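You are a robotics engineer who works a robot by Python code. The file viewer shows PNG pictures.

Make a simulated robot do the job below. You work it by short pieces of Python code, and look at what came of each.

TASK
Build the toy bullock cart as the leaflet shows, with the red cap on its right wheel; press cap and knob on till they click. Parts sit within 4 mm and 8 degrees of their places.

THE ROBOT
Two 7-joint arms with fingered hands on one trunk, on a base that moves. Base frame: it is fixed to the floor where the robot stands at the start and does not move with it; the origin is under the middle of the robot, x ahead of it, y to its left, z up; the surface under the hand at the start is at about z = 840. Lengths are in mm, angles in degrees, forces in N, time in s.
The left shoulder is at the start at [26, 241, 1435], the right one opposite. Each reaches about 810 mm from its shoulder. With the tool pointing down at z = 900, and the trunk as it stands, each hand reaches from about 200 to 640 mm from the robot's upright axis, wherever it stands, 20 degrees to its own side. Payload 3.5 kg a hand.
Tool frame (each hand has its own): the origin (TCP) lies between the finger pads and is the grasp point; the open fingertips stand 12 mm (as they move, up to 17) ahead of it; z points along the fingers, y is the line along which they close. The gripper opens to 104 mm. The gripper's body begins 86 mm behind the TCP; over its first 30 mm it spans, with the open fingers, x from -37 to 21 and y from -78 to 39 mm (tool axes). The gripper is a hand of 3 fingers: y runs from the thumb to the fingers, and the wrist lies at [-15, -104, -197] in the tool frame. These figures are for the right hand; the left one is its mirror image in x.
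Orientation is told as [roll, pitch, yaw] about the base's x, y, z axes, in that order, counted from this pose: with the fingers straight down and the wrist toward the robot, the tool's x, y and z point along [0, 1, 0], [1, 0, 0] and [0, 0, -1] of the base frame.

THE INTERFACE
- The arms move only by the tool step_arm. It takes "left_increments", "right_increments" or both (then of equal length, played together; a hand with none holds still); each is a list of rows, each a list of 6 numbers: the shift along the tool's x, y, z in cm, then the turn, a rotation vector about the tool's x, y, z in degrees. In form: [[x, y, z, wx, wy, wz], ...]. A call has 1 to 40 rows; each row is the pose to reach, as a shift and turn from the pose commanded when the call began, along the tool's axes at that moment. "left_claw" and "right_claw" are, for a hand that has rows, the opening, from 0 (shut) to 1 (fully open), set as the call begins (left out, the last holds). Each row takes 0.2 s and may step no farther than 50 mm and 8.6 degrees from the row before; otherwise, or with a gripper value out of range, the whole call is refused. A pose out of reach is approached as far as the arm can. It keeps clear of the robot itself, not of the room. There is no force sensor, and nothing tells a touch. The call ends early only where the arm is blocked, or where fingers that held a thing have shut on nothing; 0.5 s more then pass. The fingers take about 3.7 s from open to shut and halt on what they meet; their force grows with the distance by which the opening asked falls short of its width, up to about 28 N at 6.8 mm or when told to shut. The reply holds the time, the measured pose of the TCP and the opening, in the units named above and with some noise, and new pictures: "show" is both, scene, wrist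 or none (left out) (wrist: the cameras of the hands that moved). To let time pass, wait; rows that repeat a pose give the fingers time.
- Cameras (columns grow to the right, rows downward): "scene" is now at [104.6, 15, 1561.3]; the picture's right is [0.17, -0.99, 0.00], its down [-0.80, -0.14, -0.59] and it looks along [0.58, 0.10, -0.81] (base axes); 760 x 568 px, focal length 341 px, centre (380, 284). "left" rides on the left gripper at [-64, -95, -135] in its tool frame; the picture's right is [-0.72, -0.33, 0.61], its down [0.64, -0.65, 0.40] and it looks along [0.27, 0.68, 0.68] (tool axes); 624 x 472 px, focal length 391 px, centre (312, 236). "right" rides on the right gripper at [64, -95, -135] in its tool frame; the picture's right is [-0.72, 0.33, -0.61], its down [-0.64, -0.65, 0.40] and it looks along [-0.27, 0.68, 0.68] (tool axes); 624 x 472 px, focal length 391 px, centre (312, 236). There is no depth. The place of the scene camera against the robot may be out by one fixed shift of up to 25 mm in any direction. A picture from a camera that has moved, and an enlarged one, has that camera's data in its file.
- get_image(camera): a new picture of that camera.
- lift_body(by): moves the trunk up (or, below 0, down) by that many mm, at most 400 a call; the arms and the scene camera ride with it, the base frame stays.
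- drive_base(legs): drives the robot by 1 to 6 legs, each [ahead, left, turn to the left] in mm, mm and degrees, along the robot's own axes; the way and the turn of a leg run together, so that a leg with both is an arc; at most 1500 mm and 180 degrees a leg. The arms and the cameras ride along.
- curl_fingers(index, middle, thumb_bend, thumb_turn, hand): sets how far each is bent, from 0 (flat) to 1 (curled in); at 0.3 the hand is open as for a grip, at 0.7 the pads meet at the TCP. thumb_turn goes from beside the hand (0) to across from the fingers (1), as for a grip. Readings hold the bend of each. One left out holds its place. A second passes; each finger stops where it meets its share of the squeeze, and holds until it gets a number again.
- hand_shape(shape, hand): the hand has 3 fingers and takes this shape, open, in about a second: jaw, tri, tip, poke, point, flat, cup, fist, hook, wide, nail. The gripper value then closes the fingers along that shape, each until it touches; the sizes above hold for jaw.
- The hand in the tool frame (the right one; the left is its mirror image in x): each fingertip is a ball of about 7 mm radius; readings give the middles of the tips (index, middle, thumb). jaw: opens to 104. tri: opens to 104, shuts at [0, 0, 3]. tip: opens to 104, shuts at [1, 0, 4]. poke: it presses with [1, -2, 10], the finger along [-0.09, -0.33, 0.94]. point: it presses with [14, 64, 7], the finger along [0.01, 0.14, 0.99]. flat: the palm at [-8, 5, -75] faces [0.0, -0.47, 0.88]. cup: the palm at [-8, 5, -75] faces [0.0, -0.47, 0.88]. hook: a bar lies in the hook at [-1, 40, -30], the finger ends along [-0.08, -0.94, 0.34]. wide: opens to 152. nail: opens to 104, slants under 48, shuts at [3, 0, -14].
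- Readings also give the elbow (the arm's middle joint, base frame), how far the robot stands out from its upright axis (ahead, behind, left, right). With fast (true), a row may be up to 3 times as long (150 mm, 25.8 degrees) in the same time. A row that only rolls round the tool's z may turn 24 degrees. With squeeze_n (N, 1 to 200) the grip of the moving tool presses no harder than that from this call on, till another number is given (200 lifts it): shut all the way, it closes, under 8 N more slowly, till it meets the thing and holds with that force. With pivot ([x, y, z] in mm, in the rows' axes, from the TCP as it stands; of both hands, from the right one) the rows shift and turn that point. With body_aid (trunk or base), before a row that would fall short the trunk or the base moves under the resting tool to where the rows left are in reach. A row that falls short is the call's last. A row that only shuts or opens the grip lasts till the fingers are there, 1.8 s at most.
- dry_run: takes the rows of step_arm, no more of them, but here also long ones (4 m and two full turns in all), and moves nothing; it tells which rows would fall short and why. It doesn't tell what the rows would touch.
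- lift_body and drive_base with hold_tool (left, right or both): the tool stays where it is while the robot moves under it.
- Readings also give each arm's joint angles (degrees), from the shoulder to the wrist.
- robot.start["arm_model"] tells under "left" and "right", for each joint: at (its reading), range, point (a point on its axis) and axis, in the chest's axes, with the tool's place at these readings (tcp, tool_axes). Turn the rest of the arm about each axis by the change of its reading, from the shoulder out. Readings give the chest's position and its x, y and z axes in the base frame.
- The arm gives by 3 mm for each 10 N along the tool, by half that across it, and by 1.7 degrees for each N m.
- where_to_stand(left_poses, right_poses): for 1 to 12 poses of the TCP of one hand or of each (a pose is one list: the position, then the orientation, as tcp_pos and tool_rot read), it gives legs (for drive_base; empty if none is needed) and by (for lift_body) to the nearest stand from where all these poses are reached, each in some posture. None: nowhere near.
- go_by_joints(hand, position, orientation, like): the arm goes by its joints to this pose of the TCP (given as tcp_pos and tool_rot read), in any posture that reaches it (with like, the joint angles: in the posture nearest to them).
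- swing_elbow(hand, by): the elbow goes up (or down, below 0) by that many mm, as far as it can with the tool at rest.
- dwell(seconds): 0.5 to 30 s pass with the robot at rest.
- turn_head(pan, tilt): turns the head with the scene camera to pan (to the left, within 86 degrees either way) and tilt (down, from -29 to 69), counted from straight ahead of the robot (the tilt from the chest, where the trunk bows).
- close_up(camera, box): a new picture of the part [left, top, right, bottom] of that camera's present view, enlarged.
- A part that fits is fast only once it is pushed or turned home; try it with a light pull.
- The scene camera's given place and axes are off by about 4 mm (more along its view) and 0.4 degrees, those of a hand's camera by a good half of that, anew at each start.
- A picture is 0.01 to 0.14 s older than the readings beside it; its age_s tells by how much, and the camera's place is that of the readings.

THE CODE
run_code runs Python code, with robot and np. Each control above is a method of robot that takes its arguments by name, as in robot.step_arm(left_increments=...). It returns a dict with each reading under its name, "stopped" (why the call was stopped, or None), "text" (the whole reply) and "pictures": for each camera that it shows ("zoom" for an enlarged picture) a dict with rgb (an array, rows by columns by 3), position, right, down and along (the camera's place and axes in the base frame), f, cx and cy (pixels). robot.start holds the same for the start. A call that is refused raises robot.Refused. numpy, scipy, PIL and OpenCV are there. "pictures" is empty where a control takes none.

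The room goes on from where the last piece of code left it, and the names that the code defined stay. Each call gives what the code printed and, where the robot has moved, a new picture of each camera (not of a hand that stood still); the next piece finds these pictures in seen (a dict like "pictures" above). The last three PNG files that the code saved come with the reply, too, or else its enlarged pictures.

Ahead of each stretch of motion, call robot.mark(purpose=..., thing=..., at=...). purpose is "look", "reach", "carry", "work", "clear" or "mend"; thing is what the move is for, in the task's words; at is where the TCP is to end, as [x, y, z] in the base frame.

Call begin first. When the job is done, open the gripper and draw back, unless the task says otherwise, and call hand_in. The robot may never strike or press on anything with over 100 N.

Request:
begin()

```text
The code runs in /workdir/runs/start0.
time_s: 0.0
left_tcp_pos: [452.6, 335.4, 1155.9]
left_tool_rot: [0.0, 0.0, 0.1]
left_finger_gap: 103.6
left_shape: jaw
left_bend: [0.3, 0.3, 0.3, 0.97]
left_fingertips: [[-6.8, 58.2, 3.3], [11.2, 58.4, 4.6], [0.2, -59.1, 2.5]]
left_joint angles: [16.4, 39.5, -4.1, 117.7, 34.3, -88.4, 20.2]
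left_elbow: [115.8, 430.6, 1218.4]
right_tcp_pos: [403.7, -71.8, 1188.2]
right_tool_rot: [0.0, 0.0, 0.0]
right_finger_gap: 103.6
right_shape: jaw
right_bend: [0.3, 0.3, 0.3, 0.97]
right_fingertips: [[5.5, 58.1, 3.2], [-11.2, 59.2, 4.0], [-0.9, -59.1, 1.9]]
right_joint angles: [24.1, -3.7, -31.8, 125.4, -11.5, -115.1, 25.6]
right_elbow: [164.2, -206.5, 1171.8]
trunk travel left (down, up): [-530.0, 224.0]
robot x, y, heading: [1.2, -0.3, 0.1]
stands out: [528.0, 240.0, 504.0, 299.0]
chest position: [5.4, -0.9, 1436.0]
chest axes: [[0.9999, 0.0, -0.0157], [0.0, 1.0, 0.0], [0.0157, 0.0, 0.9999]]
head pan, tilt: [9.7, 53.9]
at 0 s; pictures: scene, right, left
```

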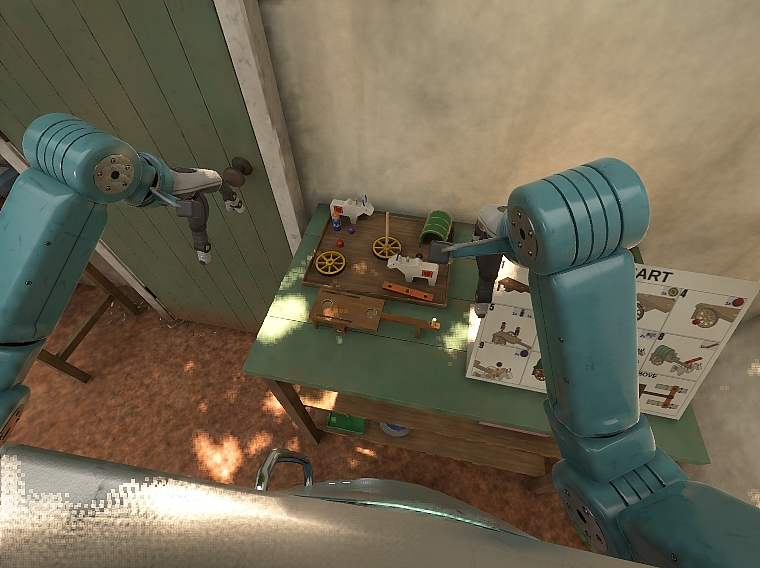

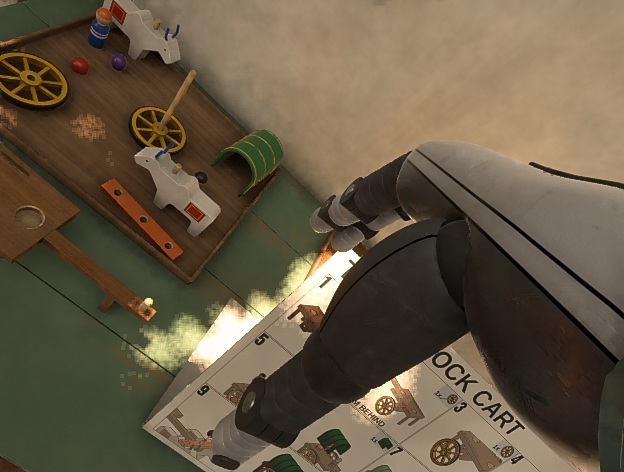

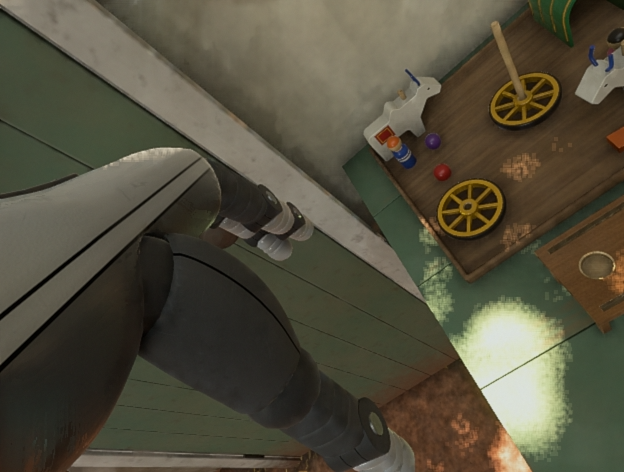

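```python
from PIL import Image
import os
def sv(p,name):
    Image.fromarray(p['rgb']).save(name)
def cu(cam,box,name):
    r=robot.close_up(camera=cam,box=box)
    p=r['pictures']['zoom']; sv(p,name); return p
S0={}
S0['a']=cu('scene',[290,185,470,345],'a.png')
S0['b']=cu('scene',[450,240,610,400],'b.png')
S0['c']=cu('scene',[600,250,760,430],'c.png')
print({k:(v if k!='rgb' else v.shape) for k,v in S0['a'].items()})
print(robot.start.keys())
print(robot.start['arm_model'])
```

```text
{'position': array([ 104.6,   15. , 1561.3]), 'right': array([ 0.1693, -0.9856,  0.    ]), 'down': array([-0.7966, -0.1369, -0.5889]), 'along': array([ 0.5804,  0.0997, -0.8082]), 'f': 1211.8, 'cx': 380.0, 'cy': 351.4, 'age_s': 0.03, 'rgb': (568, 760, 3)}
dict_keys(['stopped', 'text', 'time_s', 'left_tcp_pos', 'left_tool_rot', 'left_finger_gap', 'left_shape', 'left_bend', 'left_fingertips', 'left_joint angles', 'left_elbow', 'right_tcp_pos', 'right_tool_rot', 'right_finger_gap', 'right_shape', 'right_bend', 'right_fingertips', 'right_joint angles', 'right_elbow', 'trunk travel left (down, up)', 'robot x, y, heading', 'stands out', 'chest position', 'chest axes', 'head pan, tilt', 'pictures', 'arm_model'])
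{'left': {'at': [16.44, 39.46, -4.13, 117.67, 34.31, -88.45, 20.16], 'range': [[-66.0, 170.0], [-23.0, 147.0], [-147.0, 147.0], [2.0, 144.0], [-164.0, 164.0], [-115.0, 115.0], [-172.0, 172.0]], 'point': [[20.0, 173.5, 0.0], [20.0, 240.5, 0.0], [39.8, 298.0, -67.0], [113.8, 430.6, -216.5], [199.7, 415.3, -182.7], [343.1, 350.1, -77.6], [376.8, 350.1, -121.0]], 'axis': [[0.0, -1.0, 0.0], [0.9591, 0.0, 0.283], [-0.2185, -0.6355, 0.7405], [0.1103, -0.7701, -0.6283], [-0.7572, 0.3444, -0.555], [-0.2718, -0.9388, -0.2117], [-0.6142, -0.0001, 0.7891]], 'slides': [False, False, False, False, False, False, False], 'tcp': [450.6, 335.1, -273.2], 'tool_axes': [[-0.0001, 1.0, 0.0001], [0.9999, 0.0001, 0.0156], [0.0156, 0.0001, -0.9999]]}, 'right': {'at': [24.12, -3.73, -31.82, 125.4, -11.45, -115.07, 25.55], 'range': [[-66.0, 170.0], [-23.0, 147.0], [-147.0, 147.0], [2.0, 144.0], [-164.0, 164.0], [-115.0, 115.0], [-172.0, 172.0]], 'point': [[20.0, -173.5, 0.0], [20.0, -240.5, 0.0], [56.9, -234.6, -82.4], [164.9, -205.8, -263.8], [221.3, -160.6, -204.4], [294.1, -86.6, -46.1], [327.9, -86.6, -89.5]], 'axis': [[0.0, -1.0, 0.0], [-0.9127, 0.0, -0.4086], [0.4078, 0.0651, -0.9108], [0.5039, -0.8479, 0.1649], [0.3845, 0.3912, 0.8361], [0.3403, -0.9021, 0.2655], [0.6144, -0.0005, -0.789]], 'slides': [False, False, False, False, False, False, False], 'tcp': [401.7, -71.6, -241.6], 'tool_axes': [[0.0001, 1.0, -0.0006], [0.9999, -0.0001, 0.0158], [0.0158, -0.0006, -0.9999]]}}
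at 0 s; pictures: a.png, b.png, c.png
```

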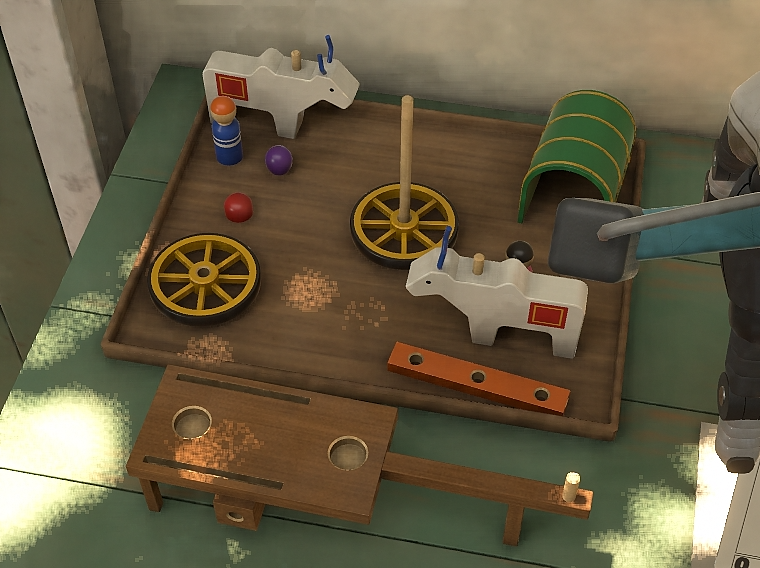

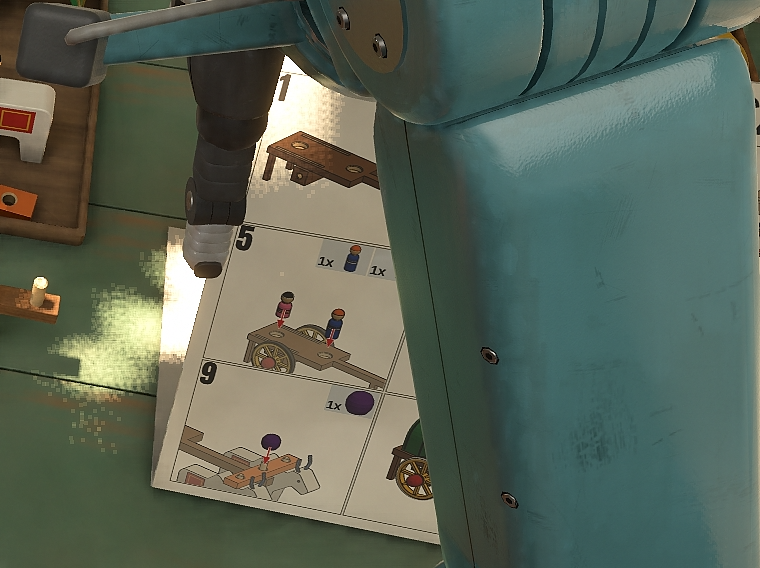

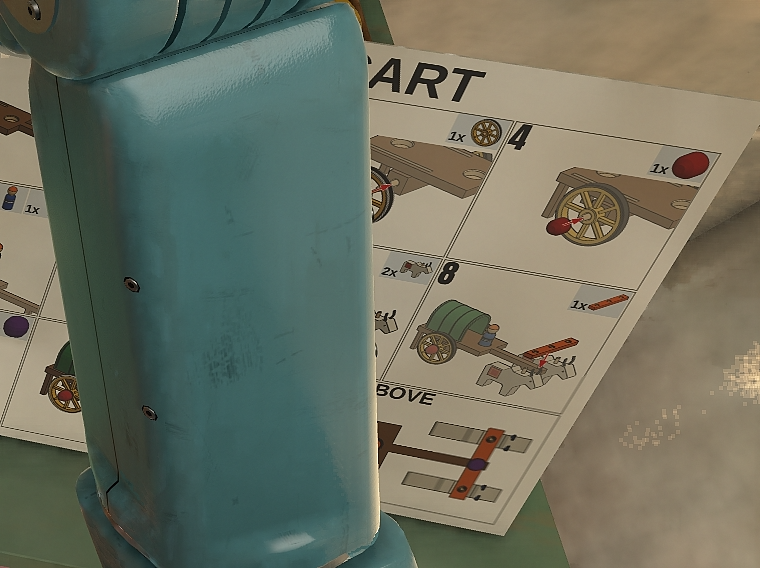

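```python
S0['d']=cu('right',[330,330,540,472],'a.png')
S0['e']=cu('right',[0,0,300,230],'b.png')
S0['f']=cu('right',[0,130,260,340],'c.png')
```

```text
at 0 s; pictures: a.png, b.png, c.png
```

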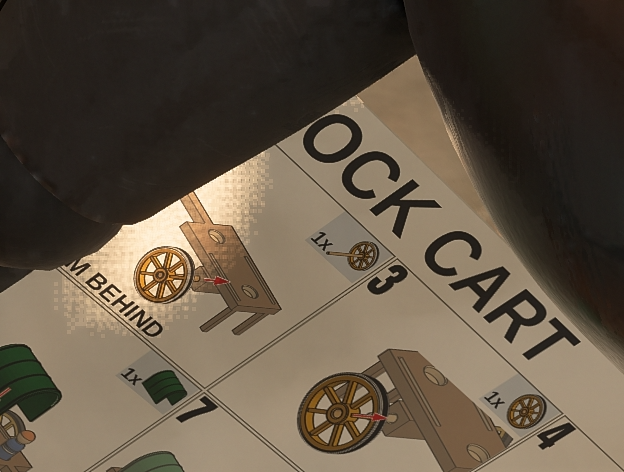

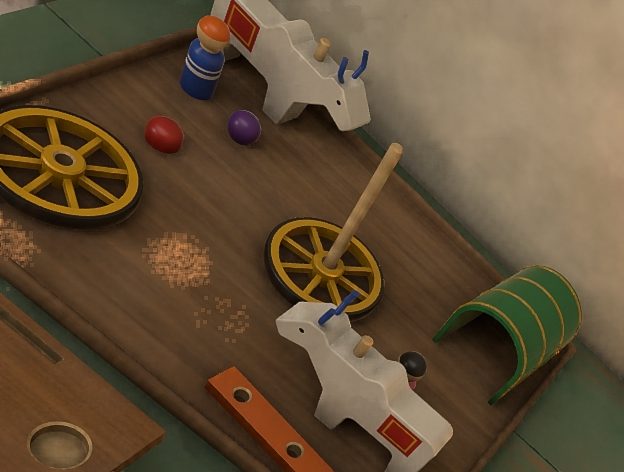

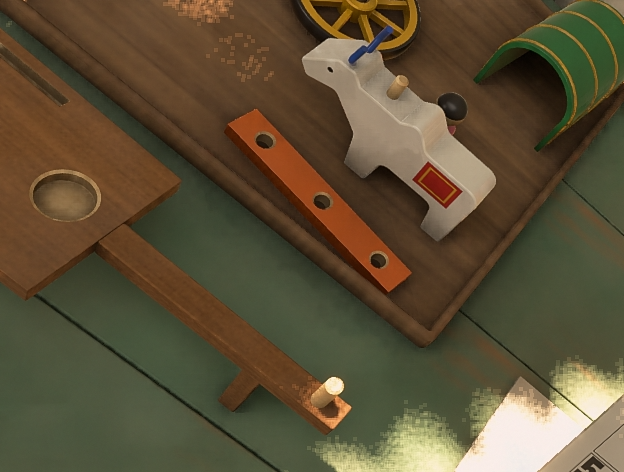

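```python
from scipy.spatial.transform import Rotation as Rot
np.set_printoptions(precision=1,suppress=True)
def ray(p,u,v):
    d=np.array(p['along'])+np.array(p['right'])*(u-p['cx'])/p['f']+np.array(p['down'])*(v-p['cy'])/p['f']
    return np.array(p['position'],float),d/np.linalg.norm(d)
def onz(p,u,v,z):
    o,d=ray(p,u,v); return o+d*(z-o[2])/d[2]
def tri(*obs):
    A=np.zeros((3,3));b=np.zeros(3);rs=[]
    for p,u,v in obs:
        o,d=ray(p,u,v);M=np.eye(3)-np.outer(d,d);A+=M;b+=M@o;rs.append((o,M))
    x=np.linalg.solve(A,b)
    return x,[round(float(np.linalg.norm(M@(x-o))),1) for o,M in rs]
def proj(p,X):
    d=np.array(X,float)-np.array(p['position']);z=d@np.array(p['along'])
    return np.array([p['cx']+p['f']*(d@np.array(p['right']))/z,p['cy']+p['f']*(d@np.array(p['down']))/z])
S0['g']=cu('left',[340,0,624,260],'a.png')
S0['h']=cu('left',[480,180,624,350],'b.png')
a,e,f=S0['a'],S0['e'],S0['f']
print('axle top',tri((a,407,99),(e,396,148)))
print('axle base',tri((a,405,218),(e,330,262)))
print('red',tri((a,238,207),(e,164,133)))
print('purple',tri((a,278,160),(e,244,127)))
print('wheel hub',tri((a,204,271),(e,64,158)))
print('pole peg top',tri((a,572,477),(f,334,385)))
print('front seat',tri((a,348,453),(f,65,194)))
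print('yoke mid',tri((a,478,377),(f,323,201)))
print('bull peg',tri((a,479,257),(f,402,80)))
print('deck corner',tri((a,397,408),(f,181,181)))
```

```text
axle top (array([785.7, 112.5, 936.9]), [1.6, 1.6])
axle base (array([777.2, 109.9, 814.3]), [1.7, 1.7])
red (array([763.3, 248.1, 817.1]), [1.8, 1.8])
purple (array([831.2, 230. , 808.5]), [1.3, 1.3])
wheel hub (array([674.7, 251.3, 836.9]), [2.5, 2.5])
pole peg top (array([466.2, -34.4, 962.2]), [0.7, 0.7])
front seat (array([490.4, 100.3, 908.6]), [2.1, 2.1])
yoke mid (array([591.5,  27.4, 866.5]), [2.5, 2.5])
bull peg (array([674. ,  40.5, 895.4]), [2.9, 2.9])
deck corner (array([526.6,  74.7, 911.2]), [2.9, 2.9])
at 0 s; pictures: a.png, b.png
```

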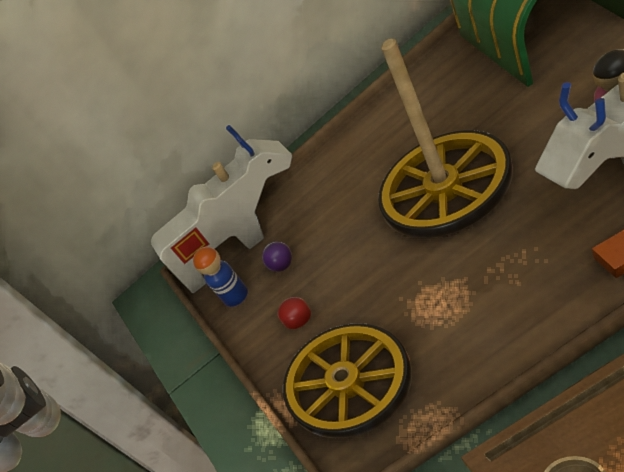

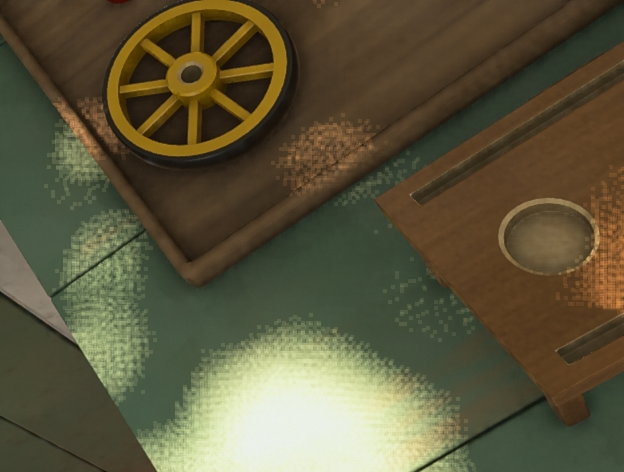

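```python
g,h=S0['g'],S0['h']
pts={'axle top':[(a,407,99),(e,396,148),(g,390,45)],
'axle base':[(a,405,218),(e,330,262),(g,440,177)],
'red':[(a,238,207),(e,164,133),(g,294,313)],
'purple':[(a,278,160),(e,244,127),(g,276,256)],
'hub':[(a,204,271),(e,64,158),(g,342,374)],
'bull1 peg':[(a,296,53),(e,324,43),(g,218,166)],
'driver head':[(a,222,108),(e,213,33),(g,207,261)],
'pass head':[(a,520,253),(e,412,365),(g,610,66)],
'bull2 eye':[(a,428,282),(e,302,330),(g,591,155)],
}
X={}
for k,o in pts.items():
    X[k],r=tri(*o[1:]); print(k,X[k],r, proj(a,X[k])-np.array(o[0][1:]))
A=np.zeros((3,3));b=np.zeros(3)
for k,o in pts.items():
    oo,d=ray(*o[0]);M=np.eye(3)-np.outer(d,d);A+=M;b+=M@(X[k]-oo)
print(np.linalg.solve(A,b))
for k in 'eg': print(S0[k]['position'])
```

```text
axle top [726.   98.7 981.8] [1.5, 1.5] [ 5.8 13.3]
axle base [727.9  98.6 862.1] [2.5, 2.5] [5.  8.8]
red [727.6 229.8 851.2] [2.1, 2.1] [7.4 8.3]
purple [782.2 208.9 853.3] [1.3, 1.3] [8.1 7.6]
hub [651.2 237.  860.8] [2.1, 2.1] [7.  9.1]
bull1 peg [824.1 199.3 926.9] [1.1, 1.1] [ 7.6 11.3]
driver head [787.6 251.7 895.1] [1.5, 1.5] [ 9.2 10.6]
pass head [682.6   8.9 889.6] [1.1, 1.1] [ 3.4 10. ]
bull2 eye [629.7  67.8 908.1] [2.1, 2.1] [ 5.2 10.3]
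[  4.6  -3.7 -14.7]
[ 308.8   -7.5 1323. ]
[ 358.4  269.6 1290.5]
at 0 s; pictures: none, as the robot has not moved
```

```python
S0['cart']=cu('scene',[300,275,400,350],'a.png')
S0['pole']=cu('scene',[370,270,470,345],'b.png')
S0['lh']=cu('scene',[170,185,270,275],'c.png')
def Rtool(rpy):
    R0=np.array([[0,1,0],[1,0,0],[0,0,-1.]]).T
    return Rot.from_euler('xyz',rpy,degrees=True).as_matrix()@R0
st=robot.start
for hnd in ['left','right']:
    R=Rtool(st[hnd+'_tool_rot']);P=np.array(st[hnd+'_tcp_pos'])
    for t in st[hnd+'_fingertips']:
        w=P+R@np.array(t); print(hnd,w,proj(S0['lh'] if hnd=='left' else S0['b'],w))
sc=st['pictures']['scene']
def shifted(p,s):
    q=dict(p);q['position']=np.array(p['position'])+np.array(s);return q
scs=shifted(sc,[4.6,-3.7,-14.7])
for n,uv in {'tblFL':(243,371),'tblFR':(709,461),'tblBL':(319,203),'leafBL':(466,377),'leafBR':(680,420)}.items(): print(n,onz(scs,*uv,840))
as_=shifted(a,[4.6,-3.7,-14.7])
for n,uv in {'trayFL':(103,345),'trayFR':(618,428),'trayBR':(645,138)}.items(): print(n,onz(as_,*uv,855))
```

```text
left [ 510.8  328.7 1152.6] [522.8 171. ]
left [ 511.   346.7 1151.3] [463.5 166.6]
left [ 393.5  335.5 1153.4] [303.2 487.2]
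right [ 461.8  -66.3 1185. ] [186.   31.5]
right [ 462.9  -83.  1184.2] [226.4  35.9]
right [ 344.6  -72.7 1186.3] [202.6 272.6]
tblFL [337.3 350.8 840. ]
tblFR [ 318.9 -573.3  840. ]
tblBL [890.6 337.2 840. ]
leafBL [ 405.4 -124.3  840. ]
leafBR [ 388.2 -545.1  840. ]
trayFL [578.2 291.1 855. ]
trayFR [570.  -72.6 855. ]
trayBR [853.  -78.7 855. ]
at 0 s; pictures: a.png, b.png, c.png
```

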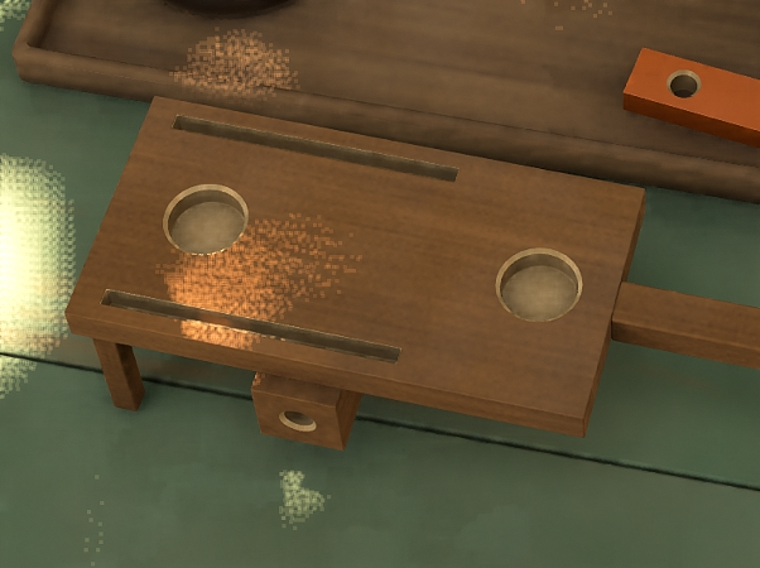

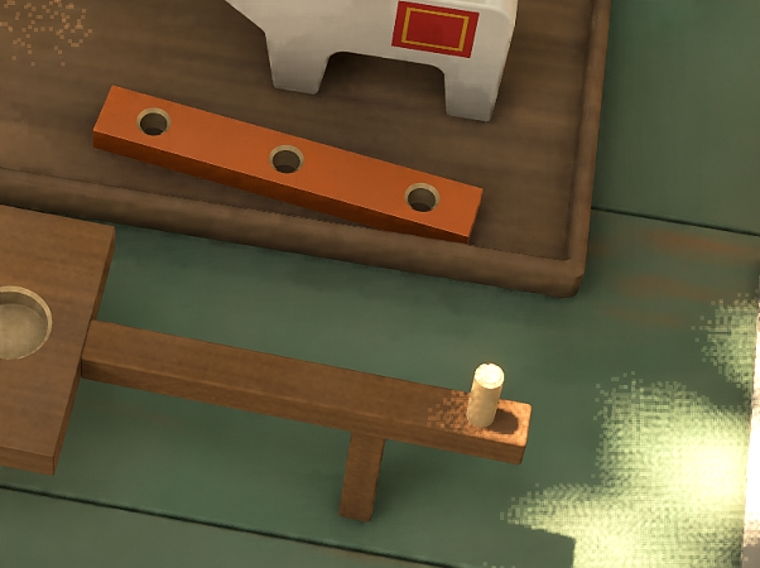

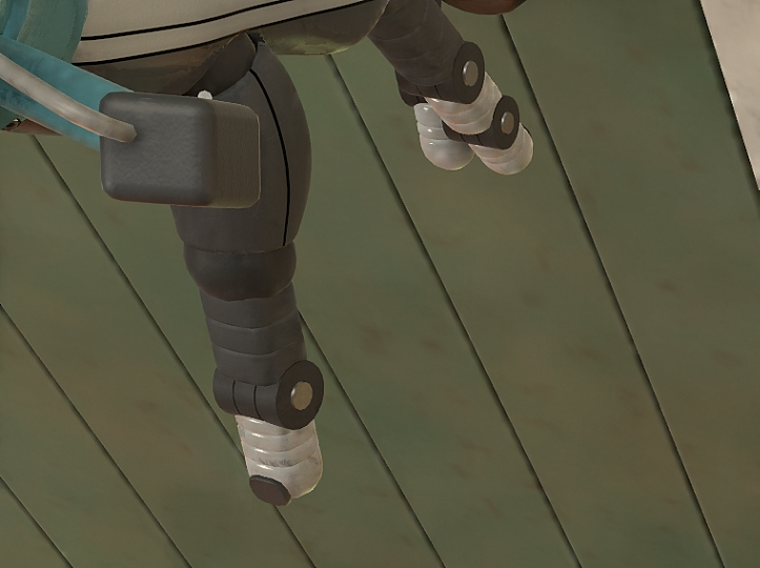

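```python
obs=[(o[0],X[k],1) for k,o in pts.items()]
obs+=[((S0['lh'],508,150),[510.8,328.7,1152.6],2),((S0['lh'],447,146),[511,346.7,1151.3],2),((S0['lh'],287,474),[393.5,335.5,1153.4],2),((S0['b'],205,258),[344.6,-72.7,1186.3],4)]
A=np.zeros((3,3));b=np.zeros(3)
for o,x,w in obs:
    oo,d=ray(*o);M=np.eye(3)-np.outer(d,d);A+=w*M;b+=w*M@(np.array(x)-oo)
SH=np.linalg.solve(A,b);print(SH)
for o,x,w in obs:
    oo,d=ray(*o);M=np.eye(3)-np.outer(d,d);print(M@(np.array(x)-oo-SH))
c=shifted(S0['cart'],SH);pl=shifted(S0['pole'],SH)
print('deck RL',tri((c,155,96),(h,376,199)))
print('deck FL',tri((c,644,188),(f,181,181)))
print('rear seat',tri((c,206,219),(h,549,237)))
print('slot L rear',tri((c,176,115),(h,410,195)))
print('slot R rear',tri((c,105,290),(h,557,351)))
print('leg foot',tri((c,115,405),(h,570,426)))
print('tray corner',tri((c,20,80),(h,196,287)))
for z in [905,910,915]:
    print(z,[onz(c,*uv,z)[:2] for uv in [(155,96),(644,188),(585,418),(66,312),(206,219),(539,285)]])
print('feet',onz(c,115,405,840),onz(c,137,410,840),onz(pl,341,517,840),onz(pl,369,522,840))
```

```text
[-0.3 -3.1 -8.4]
[-1.3 -1.4 -1.7]
[-0.2 -1.  -0.3]
[ 0.3 -2.  -0.3]
[ 0.9 -2.9  0.1]
[-0.3 -1.4 -0.7]
[-0.6 -2.6 -1.4]
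[-0.1 -3.4 -1.4]
[-0.8 -0.3 -0.7]
[-0.8 -1.  -0.7]
[0.2 1.2 1.1]
[0.4 0.9 1.1]
[1.2 1.9 2.4]
[-0.2  1.9 -0.6]
deck RL (array([533.5, 227. , 906.2]), [1.2, 1.2])
deck FL (array([527.2,  73.4, 905.7]), [0.1, 0.1])
rear seat (array([492.1, 200.2, 906.5]), [1.7, 1.7])
slot L rear (array([527.6, 218.8, 906.3]), [1.2, 1.2])
slot R rear (array([463.8, 222.7, 906.5]), [1.3, 1.3])
leg foot (array([460.2, 229.2, 841.6]), [1.4, 1.4])
tray corner (array([577.2, 295.8, 840.1]), [0.3, 0.3])
905 [array([535.6, 227.1]), array([527.6,  73.4]), array([448.1,  77.3]), array([456.7, 231.7]), array([494.7, 200. ]), array([488.9,  98.1])]
910 [array([532.3, 225.5]), array([524.3,  72.9]), array([445.4,  76.8]), array([454., 230.]), array([491.7, 198.6]), array([486. ,  97.5])]
915 [array([528.9, 223.8]), array([521.1,  72.4]), array([442.8,  76.3]), array([451.3, 228.3]), array([488.6, 197.1]), array([483. ,  96.8])]
feet [462.3 229.  840. ] [461.7 221.7 840. ] [476.6  -6.1 840. ] [476.4 -14.7 840. ]
at 0 s; pictures: none, as the robot has not moved
```

```python
S0['w2']=cu('scene',[300,225,380,285],'a.png')
S0['w1']=cu('scene',[355,205,435,265],'b.png')
S0['w2l']=cu('left',[420,150,530,245],'c.png')
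for z in [875,880,882,884,886,890]: print(z,onz(c,297,421,z),onz(c,260,433,z-12),onz(c,343,448,z-12))
```

```text
875 [448.6 163.9 875. ] [448.9 176.5 863. ] [448.2 150.9 863. ]
880 [446.1 162.8 880. ] [446.4 175.3 868. ] [445.7 149.9 868. ]
882 [445.1 162.3 882. ] [445.4 174.9 870. ] [444.7 149.5 870. ]
884 [444.1 161.9 884. ] [444.4 174.4 872. ] [443.7 149.1 872. ]
886 [443.1 161.4 886. ] [443.4 173.9 874. ] [442.8 148.7 874. ]
890 [441.  160.5 890. ] [441.4 173.  878. ] [440.8 147.9 878. ]
at 0 s; pictures: a.png, b.png, c.png
```

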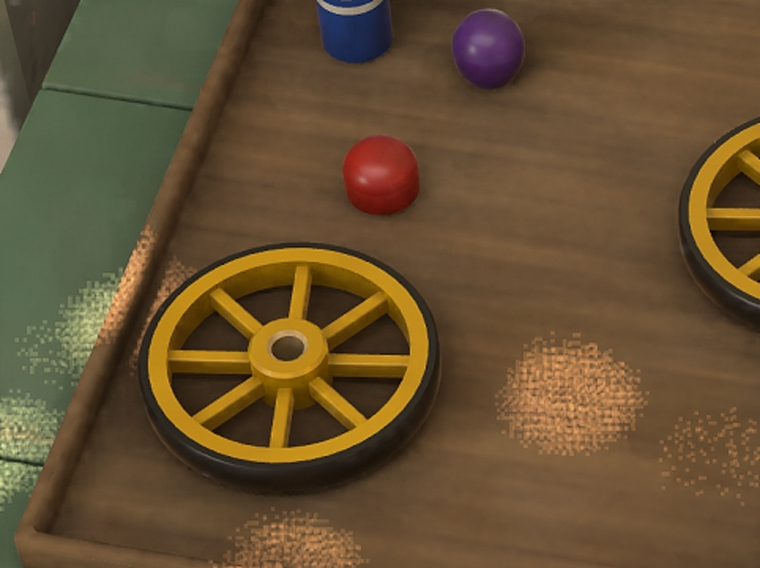

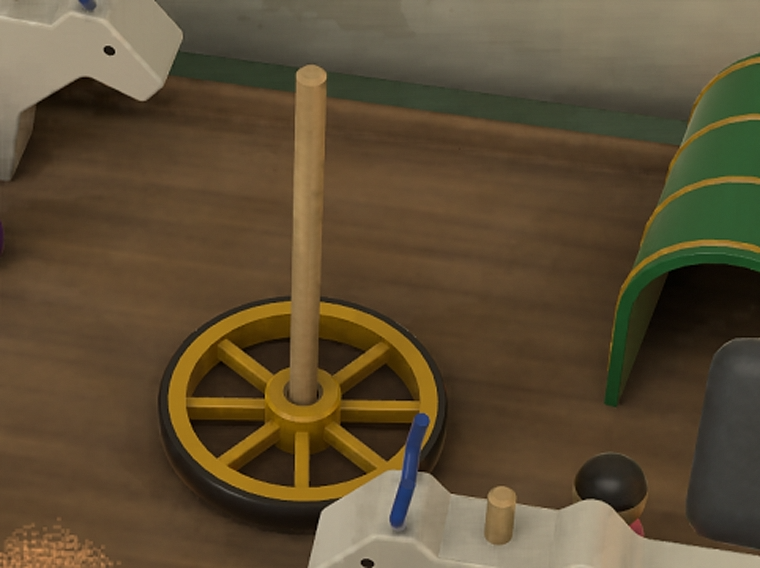

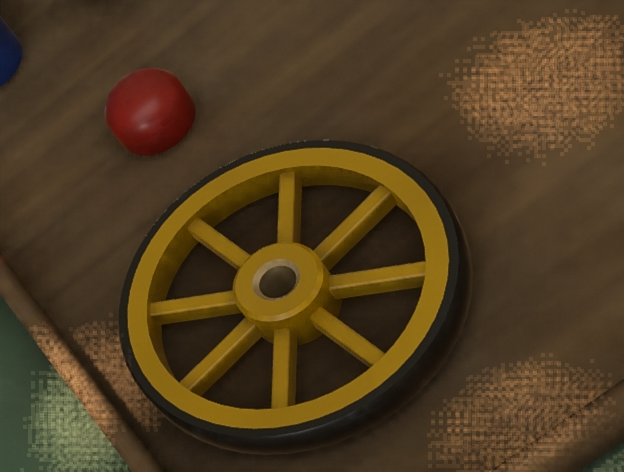

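```python
w2=shifted(S0['w2'],SH);w1=shifted(S0['w1'],SH);w2l=S0['w2l']
hub,r=tri((w2,288,345),(w2l,277,279));print(hub,r)
def circ(P):
    P=np.array(P)[:,:2];A=np.c_[2*P,np.ones(len(P))];s=np.linalg.lstsq(A,(P**2).sum(1),rcond=None)[0]
    return s[:2],np.sqrt(s[2]+s[:2]@s[:2])
for z in [854,857,860]:
    print(z,'yellow outer',circ([onz(w2,*uv,z) for uv in [(148,362),(428,350),(300,248),(278,463)]]),circ([onz(w2l,*uv,z) for uv in [(127,320),(449,255),(320,147),(255,428)]]))
print('tyre',circ([onz(w2,*uv,852) for uv in [(138,372),(441,358),(280,488)]]),circ([onz(w2l,*uv,852) for uv in [(119,325),(468,272),(270,451)]]))
print('hub r',circ([onz(w2,*uv,hub[2]) for uv in [(249,347),(327,345),(289,316),(286,377)]]))
print('chamfer',circ([onz(w2,*uv,hub[2]) for uv in [(268,345),(308,345),(288,330),(287,361)]]), circ([onz(w2,*uv,hub[2]-1) for uv in [(272,348),(304,348),(288,336)]]))
print('axle dia',np.linalg.norm(onz(w1,296,80,980)-onz(w1,326,80,980)))
print('axle top',tri((w1,311,74),(e,397,146),(g,389,43)))
print('axle base',tri((w1,303,394),(e,328,263),(g,441,177)))
print('cap',tri((w2,381,175),(w2l,150,112),(e,164,133)),np.linalg.norm(onz(w2,343,177,852)-onz(w2,419,177,852)))
print('knob',tri((w2,488,48),(e,244,127),(g,276,256)),np.linalg.norm(onz(w2,452,48,854)-onz(w2,525,48,854)))
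print('tray rim top',tri((c,20,46),(h,192,268)), 'tray rim FR',tri((pl,577,270),(f,429,336)))
print('yoke',[tri((pl,*u),(f,*v)) for u,v in [((154,122),(265,140)),((286,159),(323,201)),((422,197),(379,259))]])
print('yoke corners',[tri((pl,*u),(f,*v)) for u,v in [((112,86),(257,109)),((93,130),(226,124)),((483,188),(412,272)),((471,237),(389,290)),((94,148),(224,131))]])
print('pole end',[tri((pl,*u),(f,*v)) for u,v in [((531,404),(352,408)),((525,447),(334,430)),((489,374),(334,385))]])
print('bull foot',[tri((pl,*u),(f,*v)) for u,v in [((490,121),(437,241)),((446,118),(421,226)),((273,90),(344,162)),((318,94),(362,178))]])
```

```text
[648.2 237.9 863.7] [0.9, 0.9]
854 yellow outer (array([654.3, 240.3]), np.float64(39.13961647492264)) (array([651.9, 237.9]), np.float64(39.44594895264696))
857 yellow outer (array([651.9, 239.3]), np.float64(38.97161999882652)) (array([649.9, 238.1]), np.float64(39.174842774279675))
860 yellow outer (array([649.5, 238.3]), np.float64(38.80362352273332)) (array([647.9, 238.3]), np.float64(38.90373659589872))
tyre (array([650.6, 239.2]), np.float64(42.39077034196419)) (array([650. , 238.8]), np.float64(42.74674823250954))
hub r (array([648.9, 237.8]), np.float64(10.89309117752907))
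chamfer (array([649.1, 237.9]), np.float64(5.572233950091897)) (array([649. , 237.9]), np.float64(4.440314628752845))
axle dia 7.748900723500954
axle top (array([726. ,  99.2, 984. ]), [1.0, 1.2, 1.9])
axle base (array([725.5,  99.1, 863.7]), [0.8, 1.8, 2.2])
cap (array([726.5, 230.2, 852.1]), [1.1, 2.1, 2.5]) 22.3191863671589
knob (array([780.7, 209.5, 854.5]), [1.6, 1.9, 1.1]) 22.07973821360891
tray rim top (array([573.8, 290.6, 864.2]), [1.0, 1.0]) tray rim FR (array([576.8, -70.8, 842.5]), [1.0, 1.0])
yoke [(array([610. ,  72.7, 846.3]), [0.4, 0.4]), (array([603.3,  26.8, 844.5]), [0.1, 0.1]), (array([595.1, -19.1, 845.4]), [0.3, 0.3])]
yoke corners [(array([627.5,  89.7, 839.5]), [0.4, 0.4]), (array([599.1,  91.6, 851.8]), [0.2, 0.2]), (array([602. , -38.7, 845.5]), [0.3, 0.3]), (array([586.8, -36.1, 838.4]), [1.0, 1.0]), (array([604.5,  92.4, 834.9]), [1.0, 1.0])]
pole end [(array([486.6, -53.2, 906.5]), [0.7, 0.7]), (array([475.2, -53.1, 901.8]), [0.5, 0.5]), (array([480. , -38.5, 930.6]), [0.9, 0.9])]
bull foot [(array([638.1, -39.5, 834.3]), [0.5, 0.5]), (array([666.8, -27. , 793.8]), [0.1, 0.1]), (array([650.2,  35.9, 819.4]), [0.7, 0.7]), (array([632.8,  19.8, 843.9]), [0.6, 0.6])]
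at 0 s; pictures: none, as the robot has not moved
```

```python
for lp in [[[780,209,855,0,0,0]],[[787,251,890,0,0,-90]],[[824,220,895,0,0,0]],[[649,238,855,0,0,0]],[[726,230,855,0,0,0]],[[726,230,600,0,0,0]]]:
    r=robot.where_to_stand(left_poses=lp); print(lp,r['text'][:400])
S0['floor']=cu('scene',[200,370,600,568],'a.png')
S0['b1']=cu('scene',[315,185,395,245],'b.png')
S0['b1l']=cu('left',[350,60,470,190],'c.png')
```

```text
[[780, 209, 855, 0, 0, 0]] legs: [[150.0, 0.0, 0.0]]
by: -300.0
[[787, 251, 890, 0, 0, -90]] legs: [[150.0, 150.0, 0.0], [0.0, 0.0, -30.0]]
by: -300.0
[[824, 220, 895, 0, 0, 0]] legs: [[75.0, 0.0, 0.0], [0.0, 0.0, -15.0]]
by: -400.0
[[649, 238, 855, 0, 0, 0]] legs: []
by: -300.0
[[726, 230, 855, 0, 0, 0]] legs: [[75.0, 0.0, 0.0]]
by: -300.0
[[726, 230, 600, 0, 0, 0]] legs: []
by: -500.0
at 0 s; pictures: scene, a.png, b.png, c.png
```

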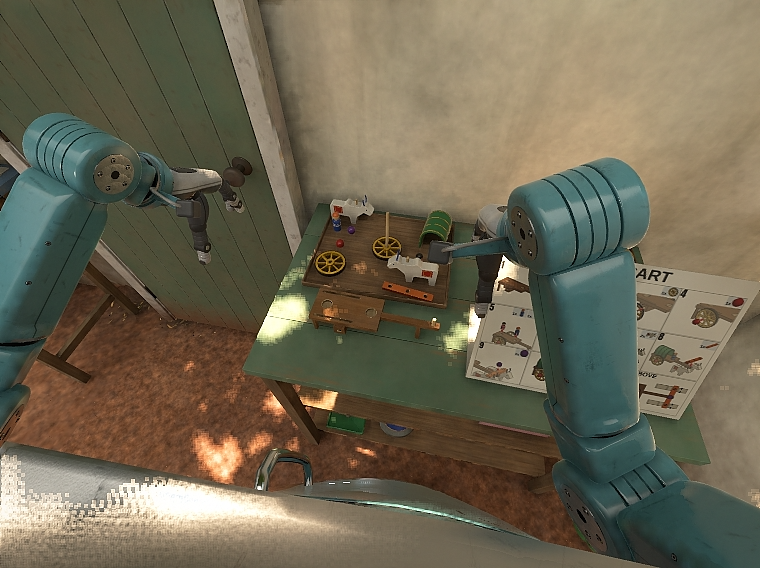

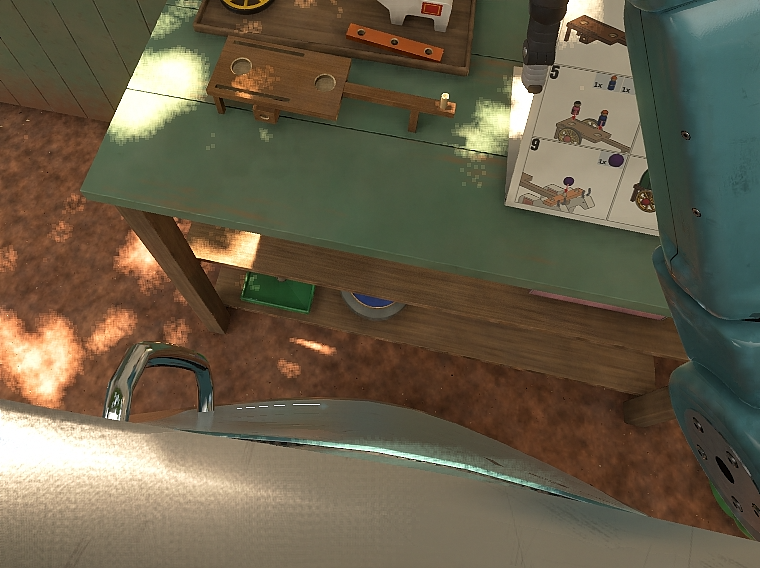

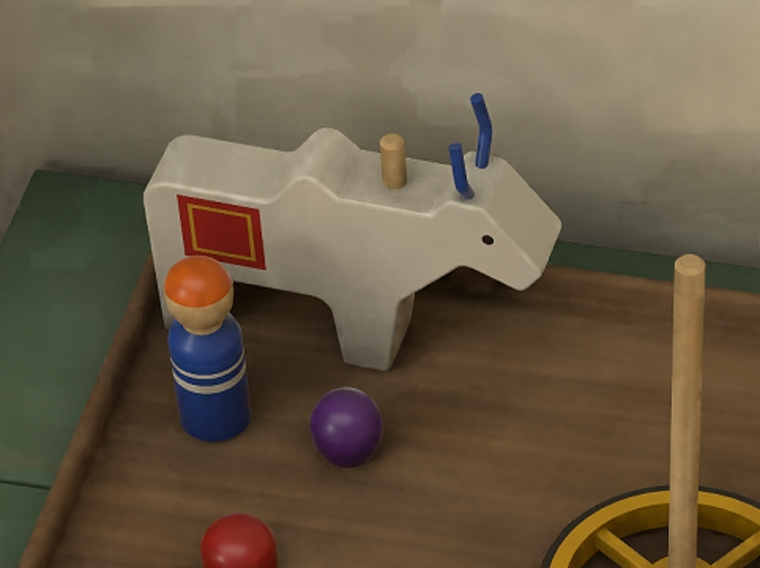

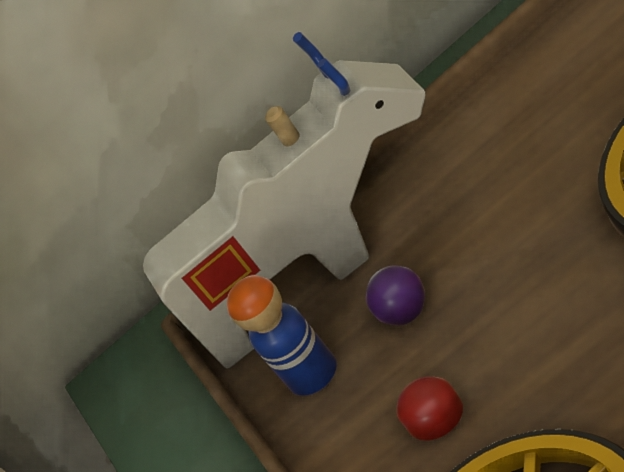

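```python
fl=shifted(S0['floor'],SH)
print('leg floor',onz(fl,223,335,0),onz(fl,232,313,0),onz(fl,627,421,0),onz(fl,625,400,0))
for z in [150,200,250,300]: print('shelf',z,onz(fl,300,325,z),onz(fl,640,395,z),'base',onz(fl,340,398,z),onz(fl,160,342,z))
for z in [400,500,600,700,800,900]: print('apron',z,onz(fl,300,280,z),'base',onz(fl,340,398,z),onz(fl,160,342,z))
print('table edge',onz(fl,81,189,840),onz(fl,660,305,840))
for z in [900,800,700,600]:
  for x in [680,700,720,740,760,780,800,840]:
    r=robot.where_to_stand(left_poses=[[x,226,z,0,0,0]]); print(z,x,r['legs'],r['by'])
```

```text
leg floor [351.1 320.3   0. ] [398.5 312.9   0. ] [ 334.3 -543.2    0. ] [ 372.4 -542.4    0. ]
shelf 150 [371.3 143.2 150. ] [ 359.8 -517.5  150. ] base [258.7  42.2 150. ] [293.8 409.9 150. ]
shelf 200 [361.8 138.6 200. ] [ 350.7 -498.7  200. ] base [253.1  41.1 200. ] [287.1 395.7 200. ]
shelf 250 [352.3 133.9 250. ] [ 341.6 -479.8  250. ] base [247.6  40.  250. ] [280.3 381.5 250. ]
shelf 300 [342.8 129.2 300. ] [ 332.5 -460.9  300. ] base [242.1  38.9 300. ] [273.5 367.3 300. ]
apron 400 [393.8 134.7 400. ] base [231.1  36.8 400. ] [260. 339. 400.]
apron 500 [368.7 124.  500. ] base [220.1  34.6 500. ] [246.5 310.6 500. ]
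apron 600 [343.6 113.4 600. ] base [209.1  32.4 600. ] [233.  282.2 600. ]
apron 700 [318.5 102.7 700. ] base [198.1  30.3 700. ] [219.5 253.9 700. ]
apron 800 [293.4  92.  800. ] base [187.1  28.1 800. ] [206.  225.5 800. ]
apron 900 [268.3  81.4 900. ] base [176.1  26.  900. ] [192.5 197.1 900. ]
table edge [339.7 357.4 840. ] [ 322.1 -285.6  840. ]
900 680 [[75.0, 0.0, 0.0]] -200.0
900 700 [[75.0, 0.0, 0.0]] -300.0
900 720 [[75.0, 0.0, 0.0]] -300.0
900 740 [[150.0, 0.0, 0.0]] -200.0
900 760 [[150.0, 0.0, 0.0]] -200.0
900 780 [[150.0, 0.0, 0.0]] -300.0
900 800 [[150.0, 0.0, 0.0]] -300.0
900 840 [[150.0, 0.0, 0.0], [0.0, 0.0, -15.0]] -300.0
800 680 [] -400.0
800 700 [[75.0, 0.0, 0.0]] -300.0
800 720 [] -500.0
800 740 [] -500.0
800 760 [[75.0, 0.0, 0.0]] -400.0
800 780 [[150.0, 0.0, 0.0]] -300.0
800 800 [[75.0, 0.0, 0.0], [0.0, 0.0, -15.0]] -400.0
800 840 [[150.0, 0.0, 0.0], [0.0, 0.0, -15.0]] -300.0
700 680 [] -400.0
700 700 [] -500.0
700 720 [] -500.0
700 740 [] -500.0
700 760 [[75.0, 0.0, 0.0]] -400.0
700 780 [[0.0, 0.0, -15.0]] -500.0
700 800 [[75.0, 0.0, 0.0], [0.0, 0.0, -15.0]] -400.0
700 840 [[75.0, 0.0, 0.0], [0.0, 0.0, -30.0]] -400.0
600 680 [] -500.0
600 700 [] -500.0
600 720 [] -500.0
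600 740 [[0.0, 0.0, -15.0]] -500.0
600 760 [[0.0, 0.0, -15.0]] -500.0
600 780 [[0.0, 0.0, -15.0]] -500.0
600 800 [[0.0, 0.0, -30.0]] -500.0
600 840 [[0.0, 75.0, 0.0], [0.0, 0.0, -30.0]] -500.0
at 0 s; pictures: scene
```

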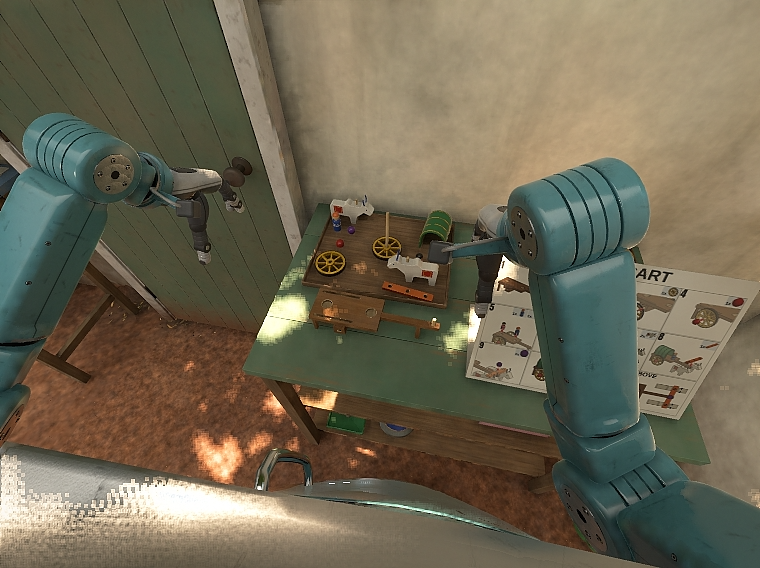

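```python
b1=shifted(S0['b1'],SH);b1l=S0['b1l']
for n,u,v in [('peg top',(392,141),(274,114)),('peg base',(395,182),(289,137)),('eye',(488,240),(379,104)),('foot front',(390,370),(369,258)),('foot back',(345,365),(341,280)),('patch TR',(260,209),(234,236)),('patch TL',(177,195),(182,275)),('patch BR',(266,270),(260,270)),('nose low',(525,291),(421,112)),('hump',(303,178),(243,184)),('head',(199,292),(255,304)),('knob',(346,427),(396,294))]:
    print(n,tri((b1,*u),(b1l,*v)))
print('driver dia',np.linalg.norm(onz(b1,179,412,850)-onz(b1,250,412,850)),'head dia',np.linalg.norm(onz(b1,165,292,897)-onz(b1,234,292,897)),onz(b1,215,440,846))
scs=shifted(sc,SH)
BL=onz(scs,466,377,843);BR=onz(scs,680,420,843);print(BL,BR)
for z in [1000,1030,1060,1090]: 
    q=onz(scs,759,281,z);print(q,np.linalg.norm(q-BR),(q-BR)@(BR-BL)/420)
S0['can']=cu('scene',[395,195,475,290],'a.png')
S0['canr']=cu('right',[180,110,310,220],'b.png')
S0['canl']=cu('left',[500,0,624,160],'c.png')
```

```text
peg top (array([820.2, 200.9, 930.9]), [1.1, 1.1])
peg base (array([820.7, 201. , 916.3]), [0.3, 0.3])
eye (array([805.8, 170.4, 910.9]), [0.8, 0.8])
foot front (array([810.5, 204.3, 849.1]), [0.8, 0.8])
foot back (array([809.9, 218.3, 850.1]), [0.3, 0.3])
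patch TR (array([811.9, 240.4, 906.8]), [1.0, 1.0])
patch TL (array([810.8, 265. , 910.4]), [0.3, 0.3])
patch BR (array([811.9, 240.8, 883.5]), [0.5, 0.5])
nose low (array([804. , 159.5, 894.8]), [0.5, 0.5])
hump (array([810.7, 225.9, 922.8]), [0.1, 0.1])
head (array([781.2, 252. , 900.3]), [0.9, 0.9])
knob (array([773.5, 209.2, 860.4]), [0.6, 0.6])
driver dia 21.678924844540887 head dia 20.282142686722327 [776.1 251.5 846. ]
[ 401.8 -124.4  843. ] [ 384.6 -547.2  843. ]
[ 638.2 -672.3 1000. ] 323.43406303674044 115.52498767264562
[ 609.2 -635.2 1030. ] 305.23220261027035 79.3522893936712
[ 580.2 -598.  1060. ] 296.57657194077836 43.17959111469699
[ 551.3 -560.9 1090. ] 298.29932898673076 7.0068928357225655
at 0 s; pictures: a.png, b.png, c.png
```

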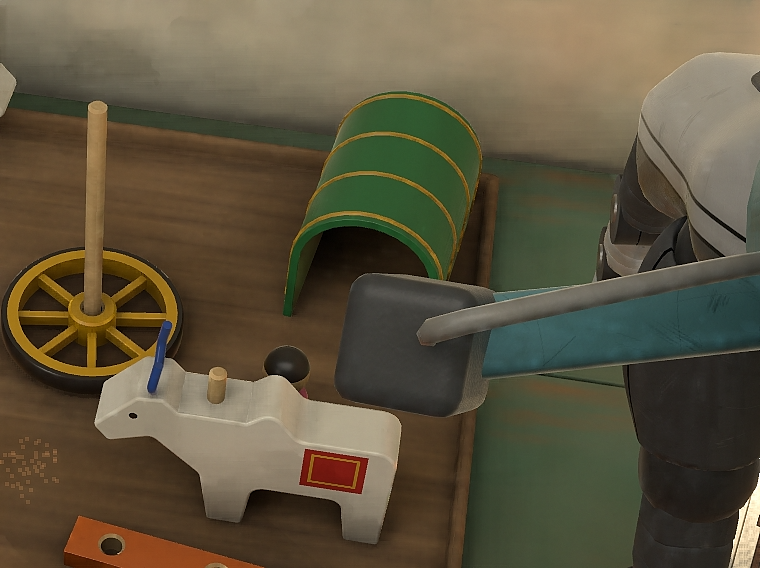

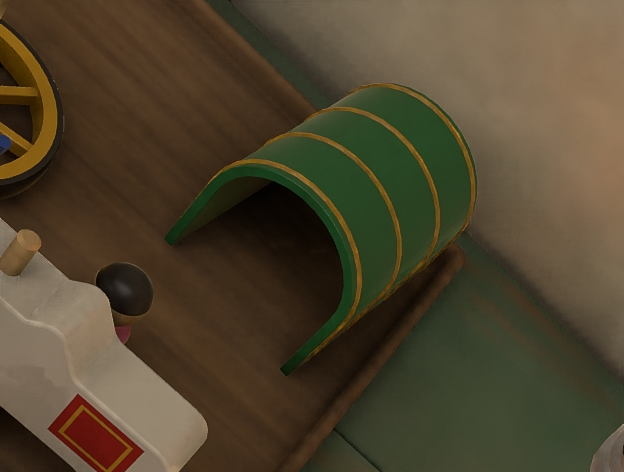

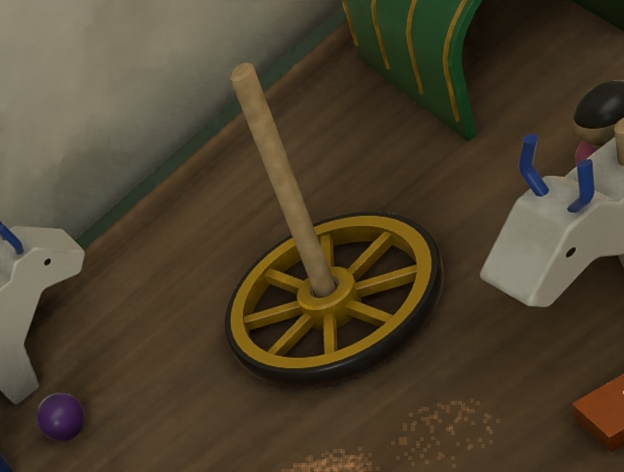

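```python
from scipy.optimize import least_squares
AM=robot.start['arm_model']
def rotv(ax,deg): 
    ax=np.array(ax,float);return Rot.from_rotvec(ax/np.linalg.norm(ax)*np.radians(deg)).as_matrix()
def rod(k,t):
    K=np.array([[0,-k[2],k[1]],[k[2],0,-k[0]],[-k[1],k[0],0]]);return np.eye(3)+np.sin(t)*K+(1-np.cos(t))*K@K
def fk(hand,q):
    m=AM[hand];R=np.eye(3);t=np.zeros(3);P=[]
    for i in range(7):
        p=np.array(m['point'][i]);ax=np.array(m['axis'][i]);ax=ax/np.linalg.norm(ax)
        P.append(R@p+t)
        Ri=rod(ax,np.radians(q[i]-m['at'][i]));ti=p-Ri@p
        t=R@ti+t;R=R@Ri
    return R@np.array(m['tcp'])+t,R@np.array(m['tool_axes']).T,np.array(P)
def ik(hand,P,R,chest,q0,Rc=np.eye(3),reg=0.02):
    m=AM[hand];lo,hi=np.array(m['range']).T
    Pl=Rc.T@(np.array(P)-chest);Rl=Rc.T@R
    def res(q):
        p,r,_=fk(hand,q)
        return np.r_[p-Pl,200*Rot.from_matrix(r@Rl.T).as_rotvec(),reg*(q-q0)]
    s=least_squares(res,np.clip(q0,lo+1.1,hi-1.1),bounds=(lo+1,hi-1),max_nfev=60)
    p,r,J=fk(hand,s.x)
    return s.x,np.linalg.norm(s.fun[:6]),(Rc@J.T).T+chest
def rpy(R):
    R0=np.array([[0,1,0],[1,0,0],[0,0,-1.]]).T
    return Rot.from_matrix(R@R0.T).as_euler('xyz',degrees=True)
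r=robot.dry_run(right_increments=[[10,0,10,0,0,0]])
print(r)
can=shifted(S0['can'],SH);canr=S0['canr'];canl=S0['canl']
print('canopy near-left foot',tri((can,288,316),(canr,169,244),(canl,472,138)))
print('near-right foot',onz(canr,284,374,846),'far-left',onz(canl,350,47,846))
print('bull2 eye',tri((can,133,415),(canl,571,252)),'nose',tri((can,107,439),(canl,535,306)),tri((can,94,422),(canl,481,276)))
print('bull2 feet',onz(can,207,518,846),onz(can,240,523,846),onz(can,343,540,846),onz(can,378,544,846),'peg',onz(can,218,373,929))
print('pass head',tri((can,287,368),(canl,606,112)))
print('yoke corner',tri((can,79,516),(canl,574,403)))
```

```text
{'stopped': None, 'text': 'every row is in reach\nright fingertips at the last pose, as now bent (base frame): [[462.0, 34.0, 1085.0], [463.0, 17.0, 1084.0], [345.0, 28.0, 1086.0]]', 'every row is in reach': '', 'right fingertips at the last pose, as now bent (base frame)': [[462.0, 34.0, 1085.0], [463.0, 17.0, 1084.0], [345.0, 28.0, 1086.0]], 'pictures': {}}
canopy near-left foot (array([751. ,  10.8, 847.2]), [1.1, 1.9, 2.2])
near-right foot [743.  -52.4 846. ] far-left [844.7  -6.1 846. ]
bull2 eye (array([628. ,  68.5, 909.4]), [1.7, 1.7]) nose (array([633.3,  79.1, 887.5]), [0.2, 0.2]) (array([643.9,  84.9, 895.4]), [6.8, 6.8])
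bull2 feet [630.7  34.2 846. ] [630.5  19.9 846. ] [628.9 -24.6 846. ] [629.4 -39.5 846. ] peg [641.5  36.3 929. ]
pass head (array([680.8,   9.3, 889.4]), [1.9, 1.9])
yoke corner (array([611.8,  87.6, 858.1]), [1.5, 1.5])
at 0 s; pictures: scene
```

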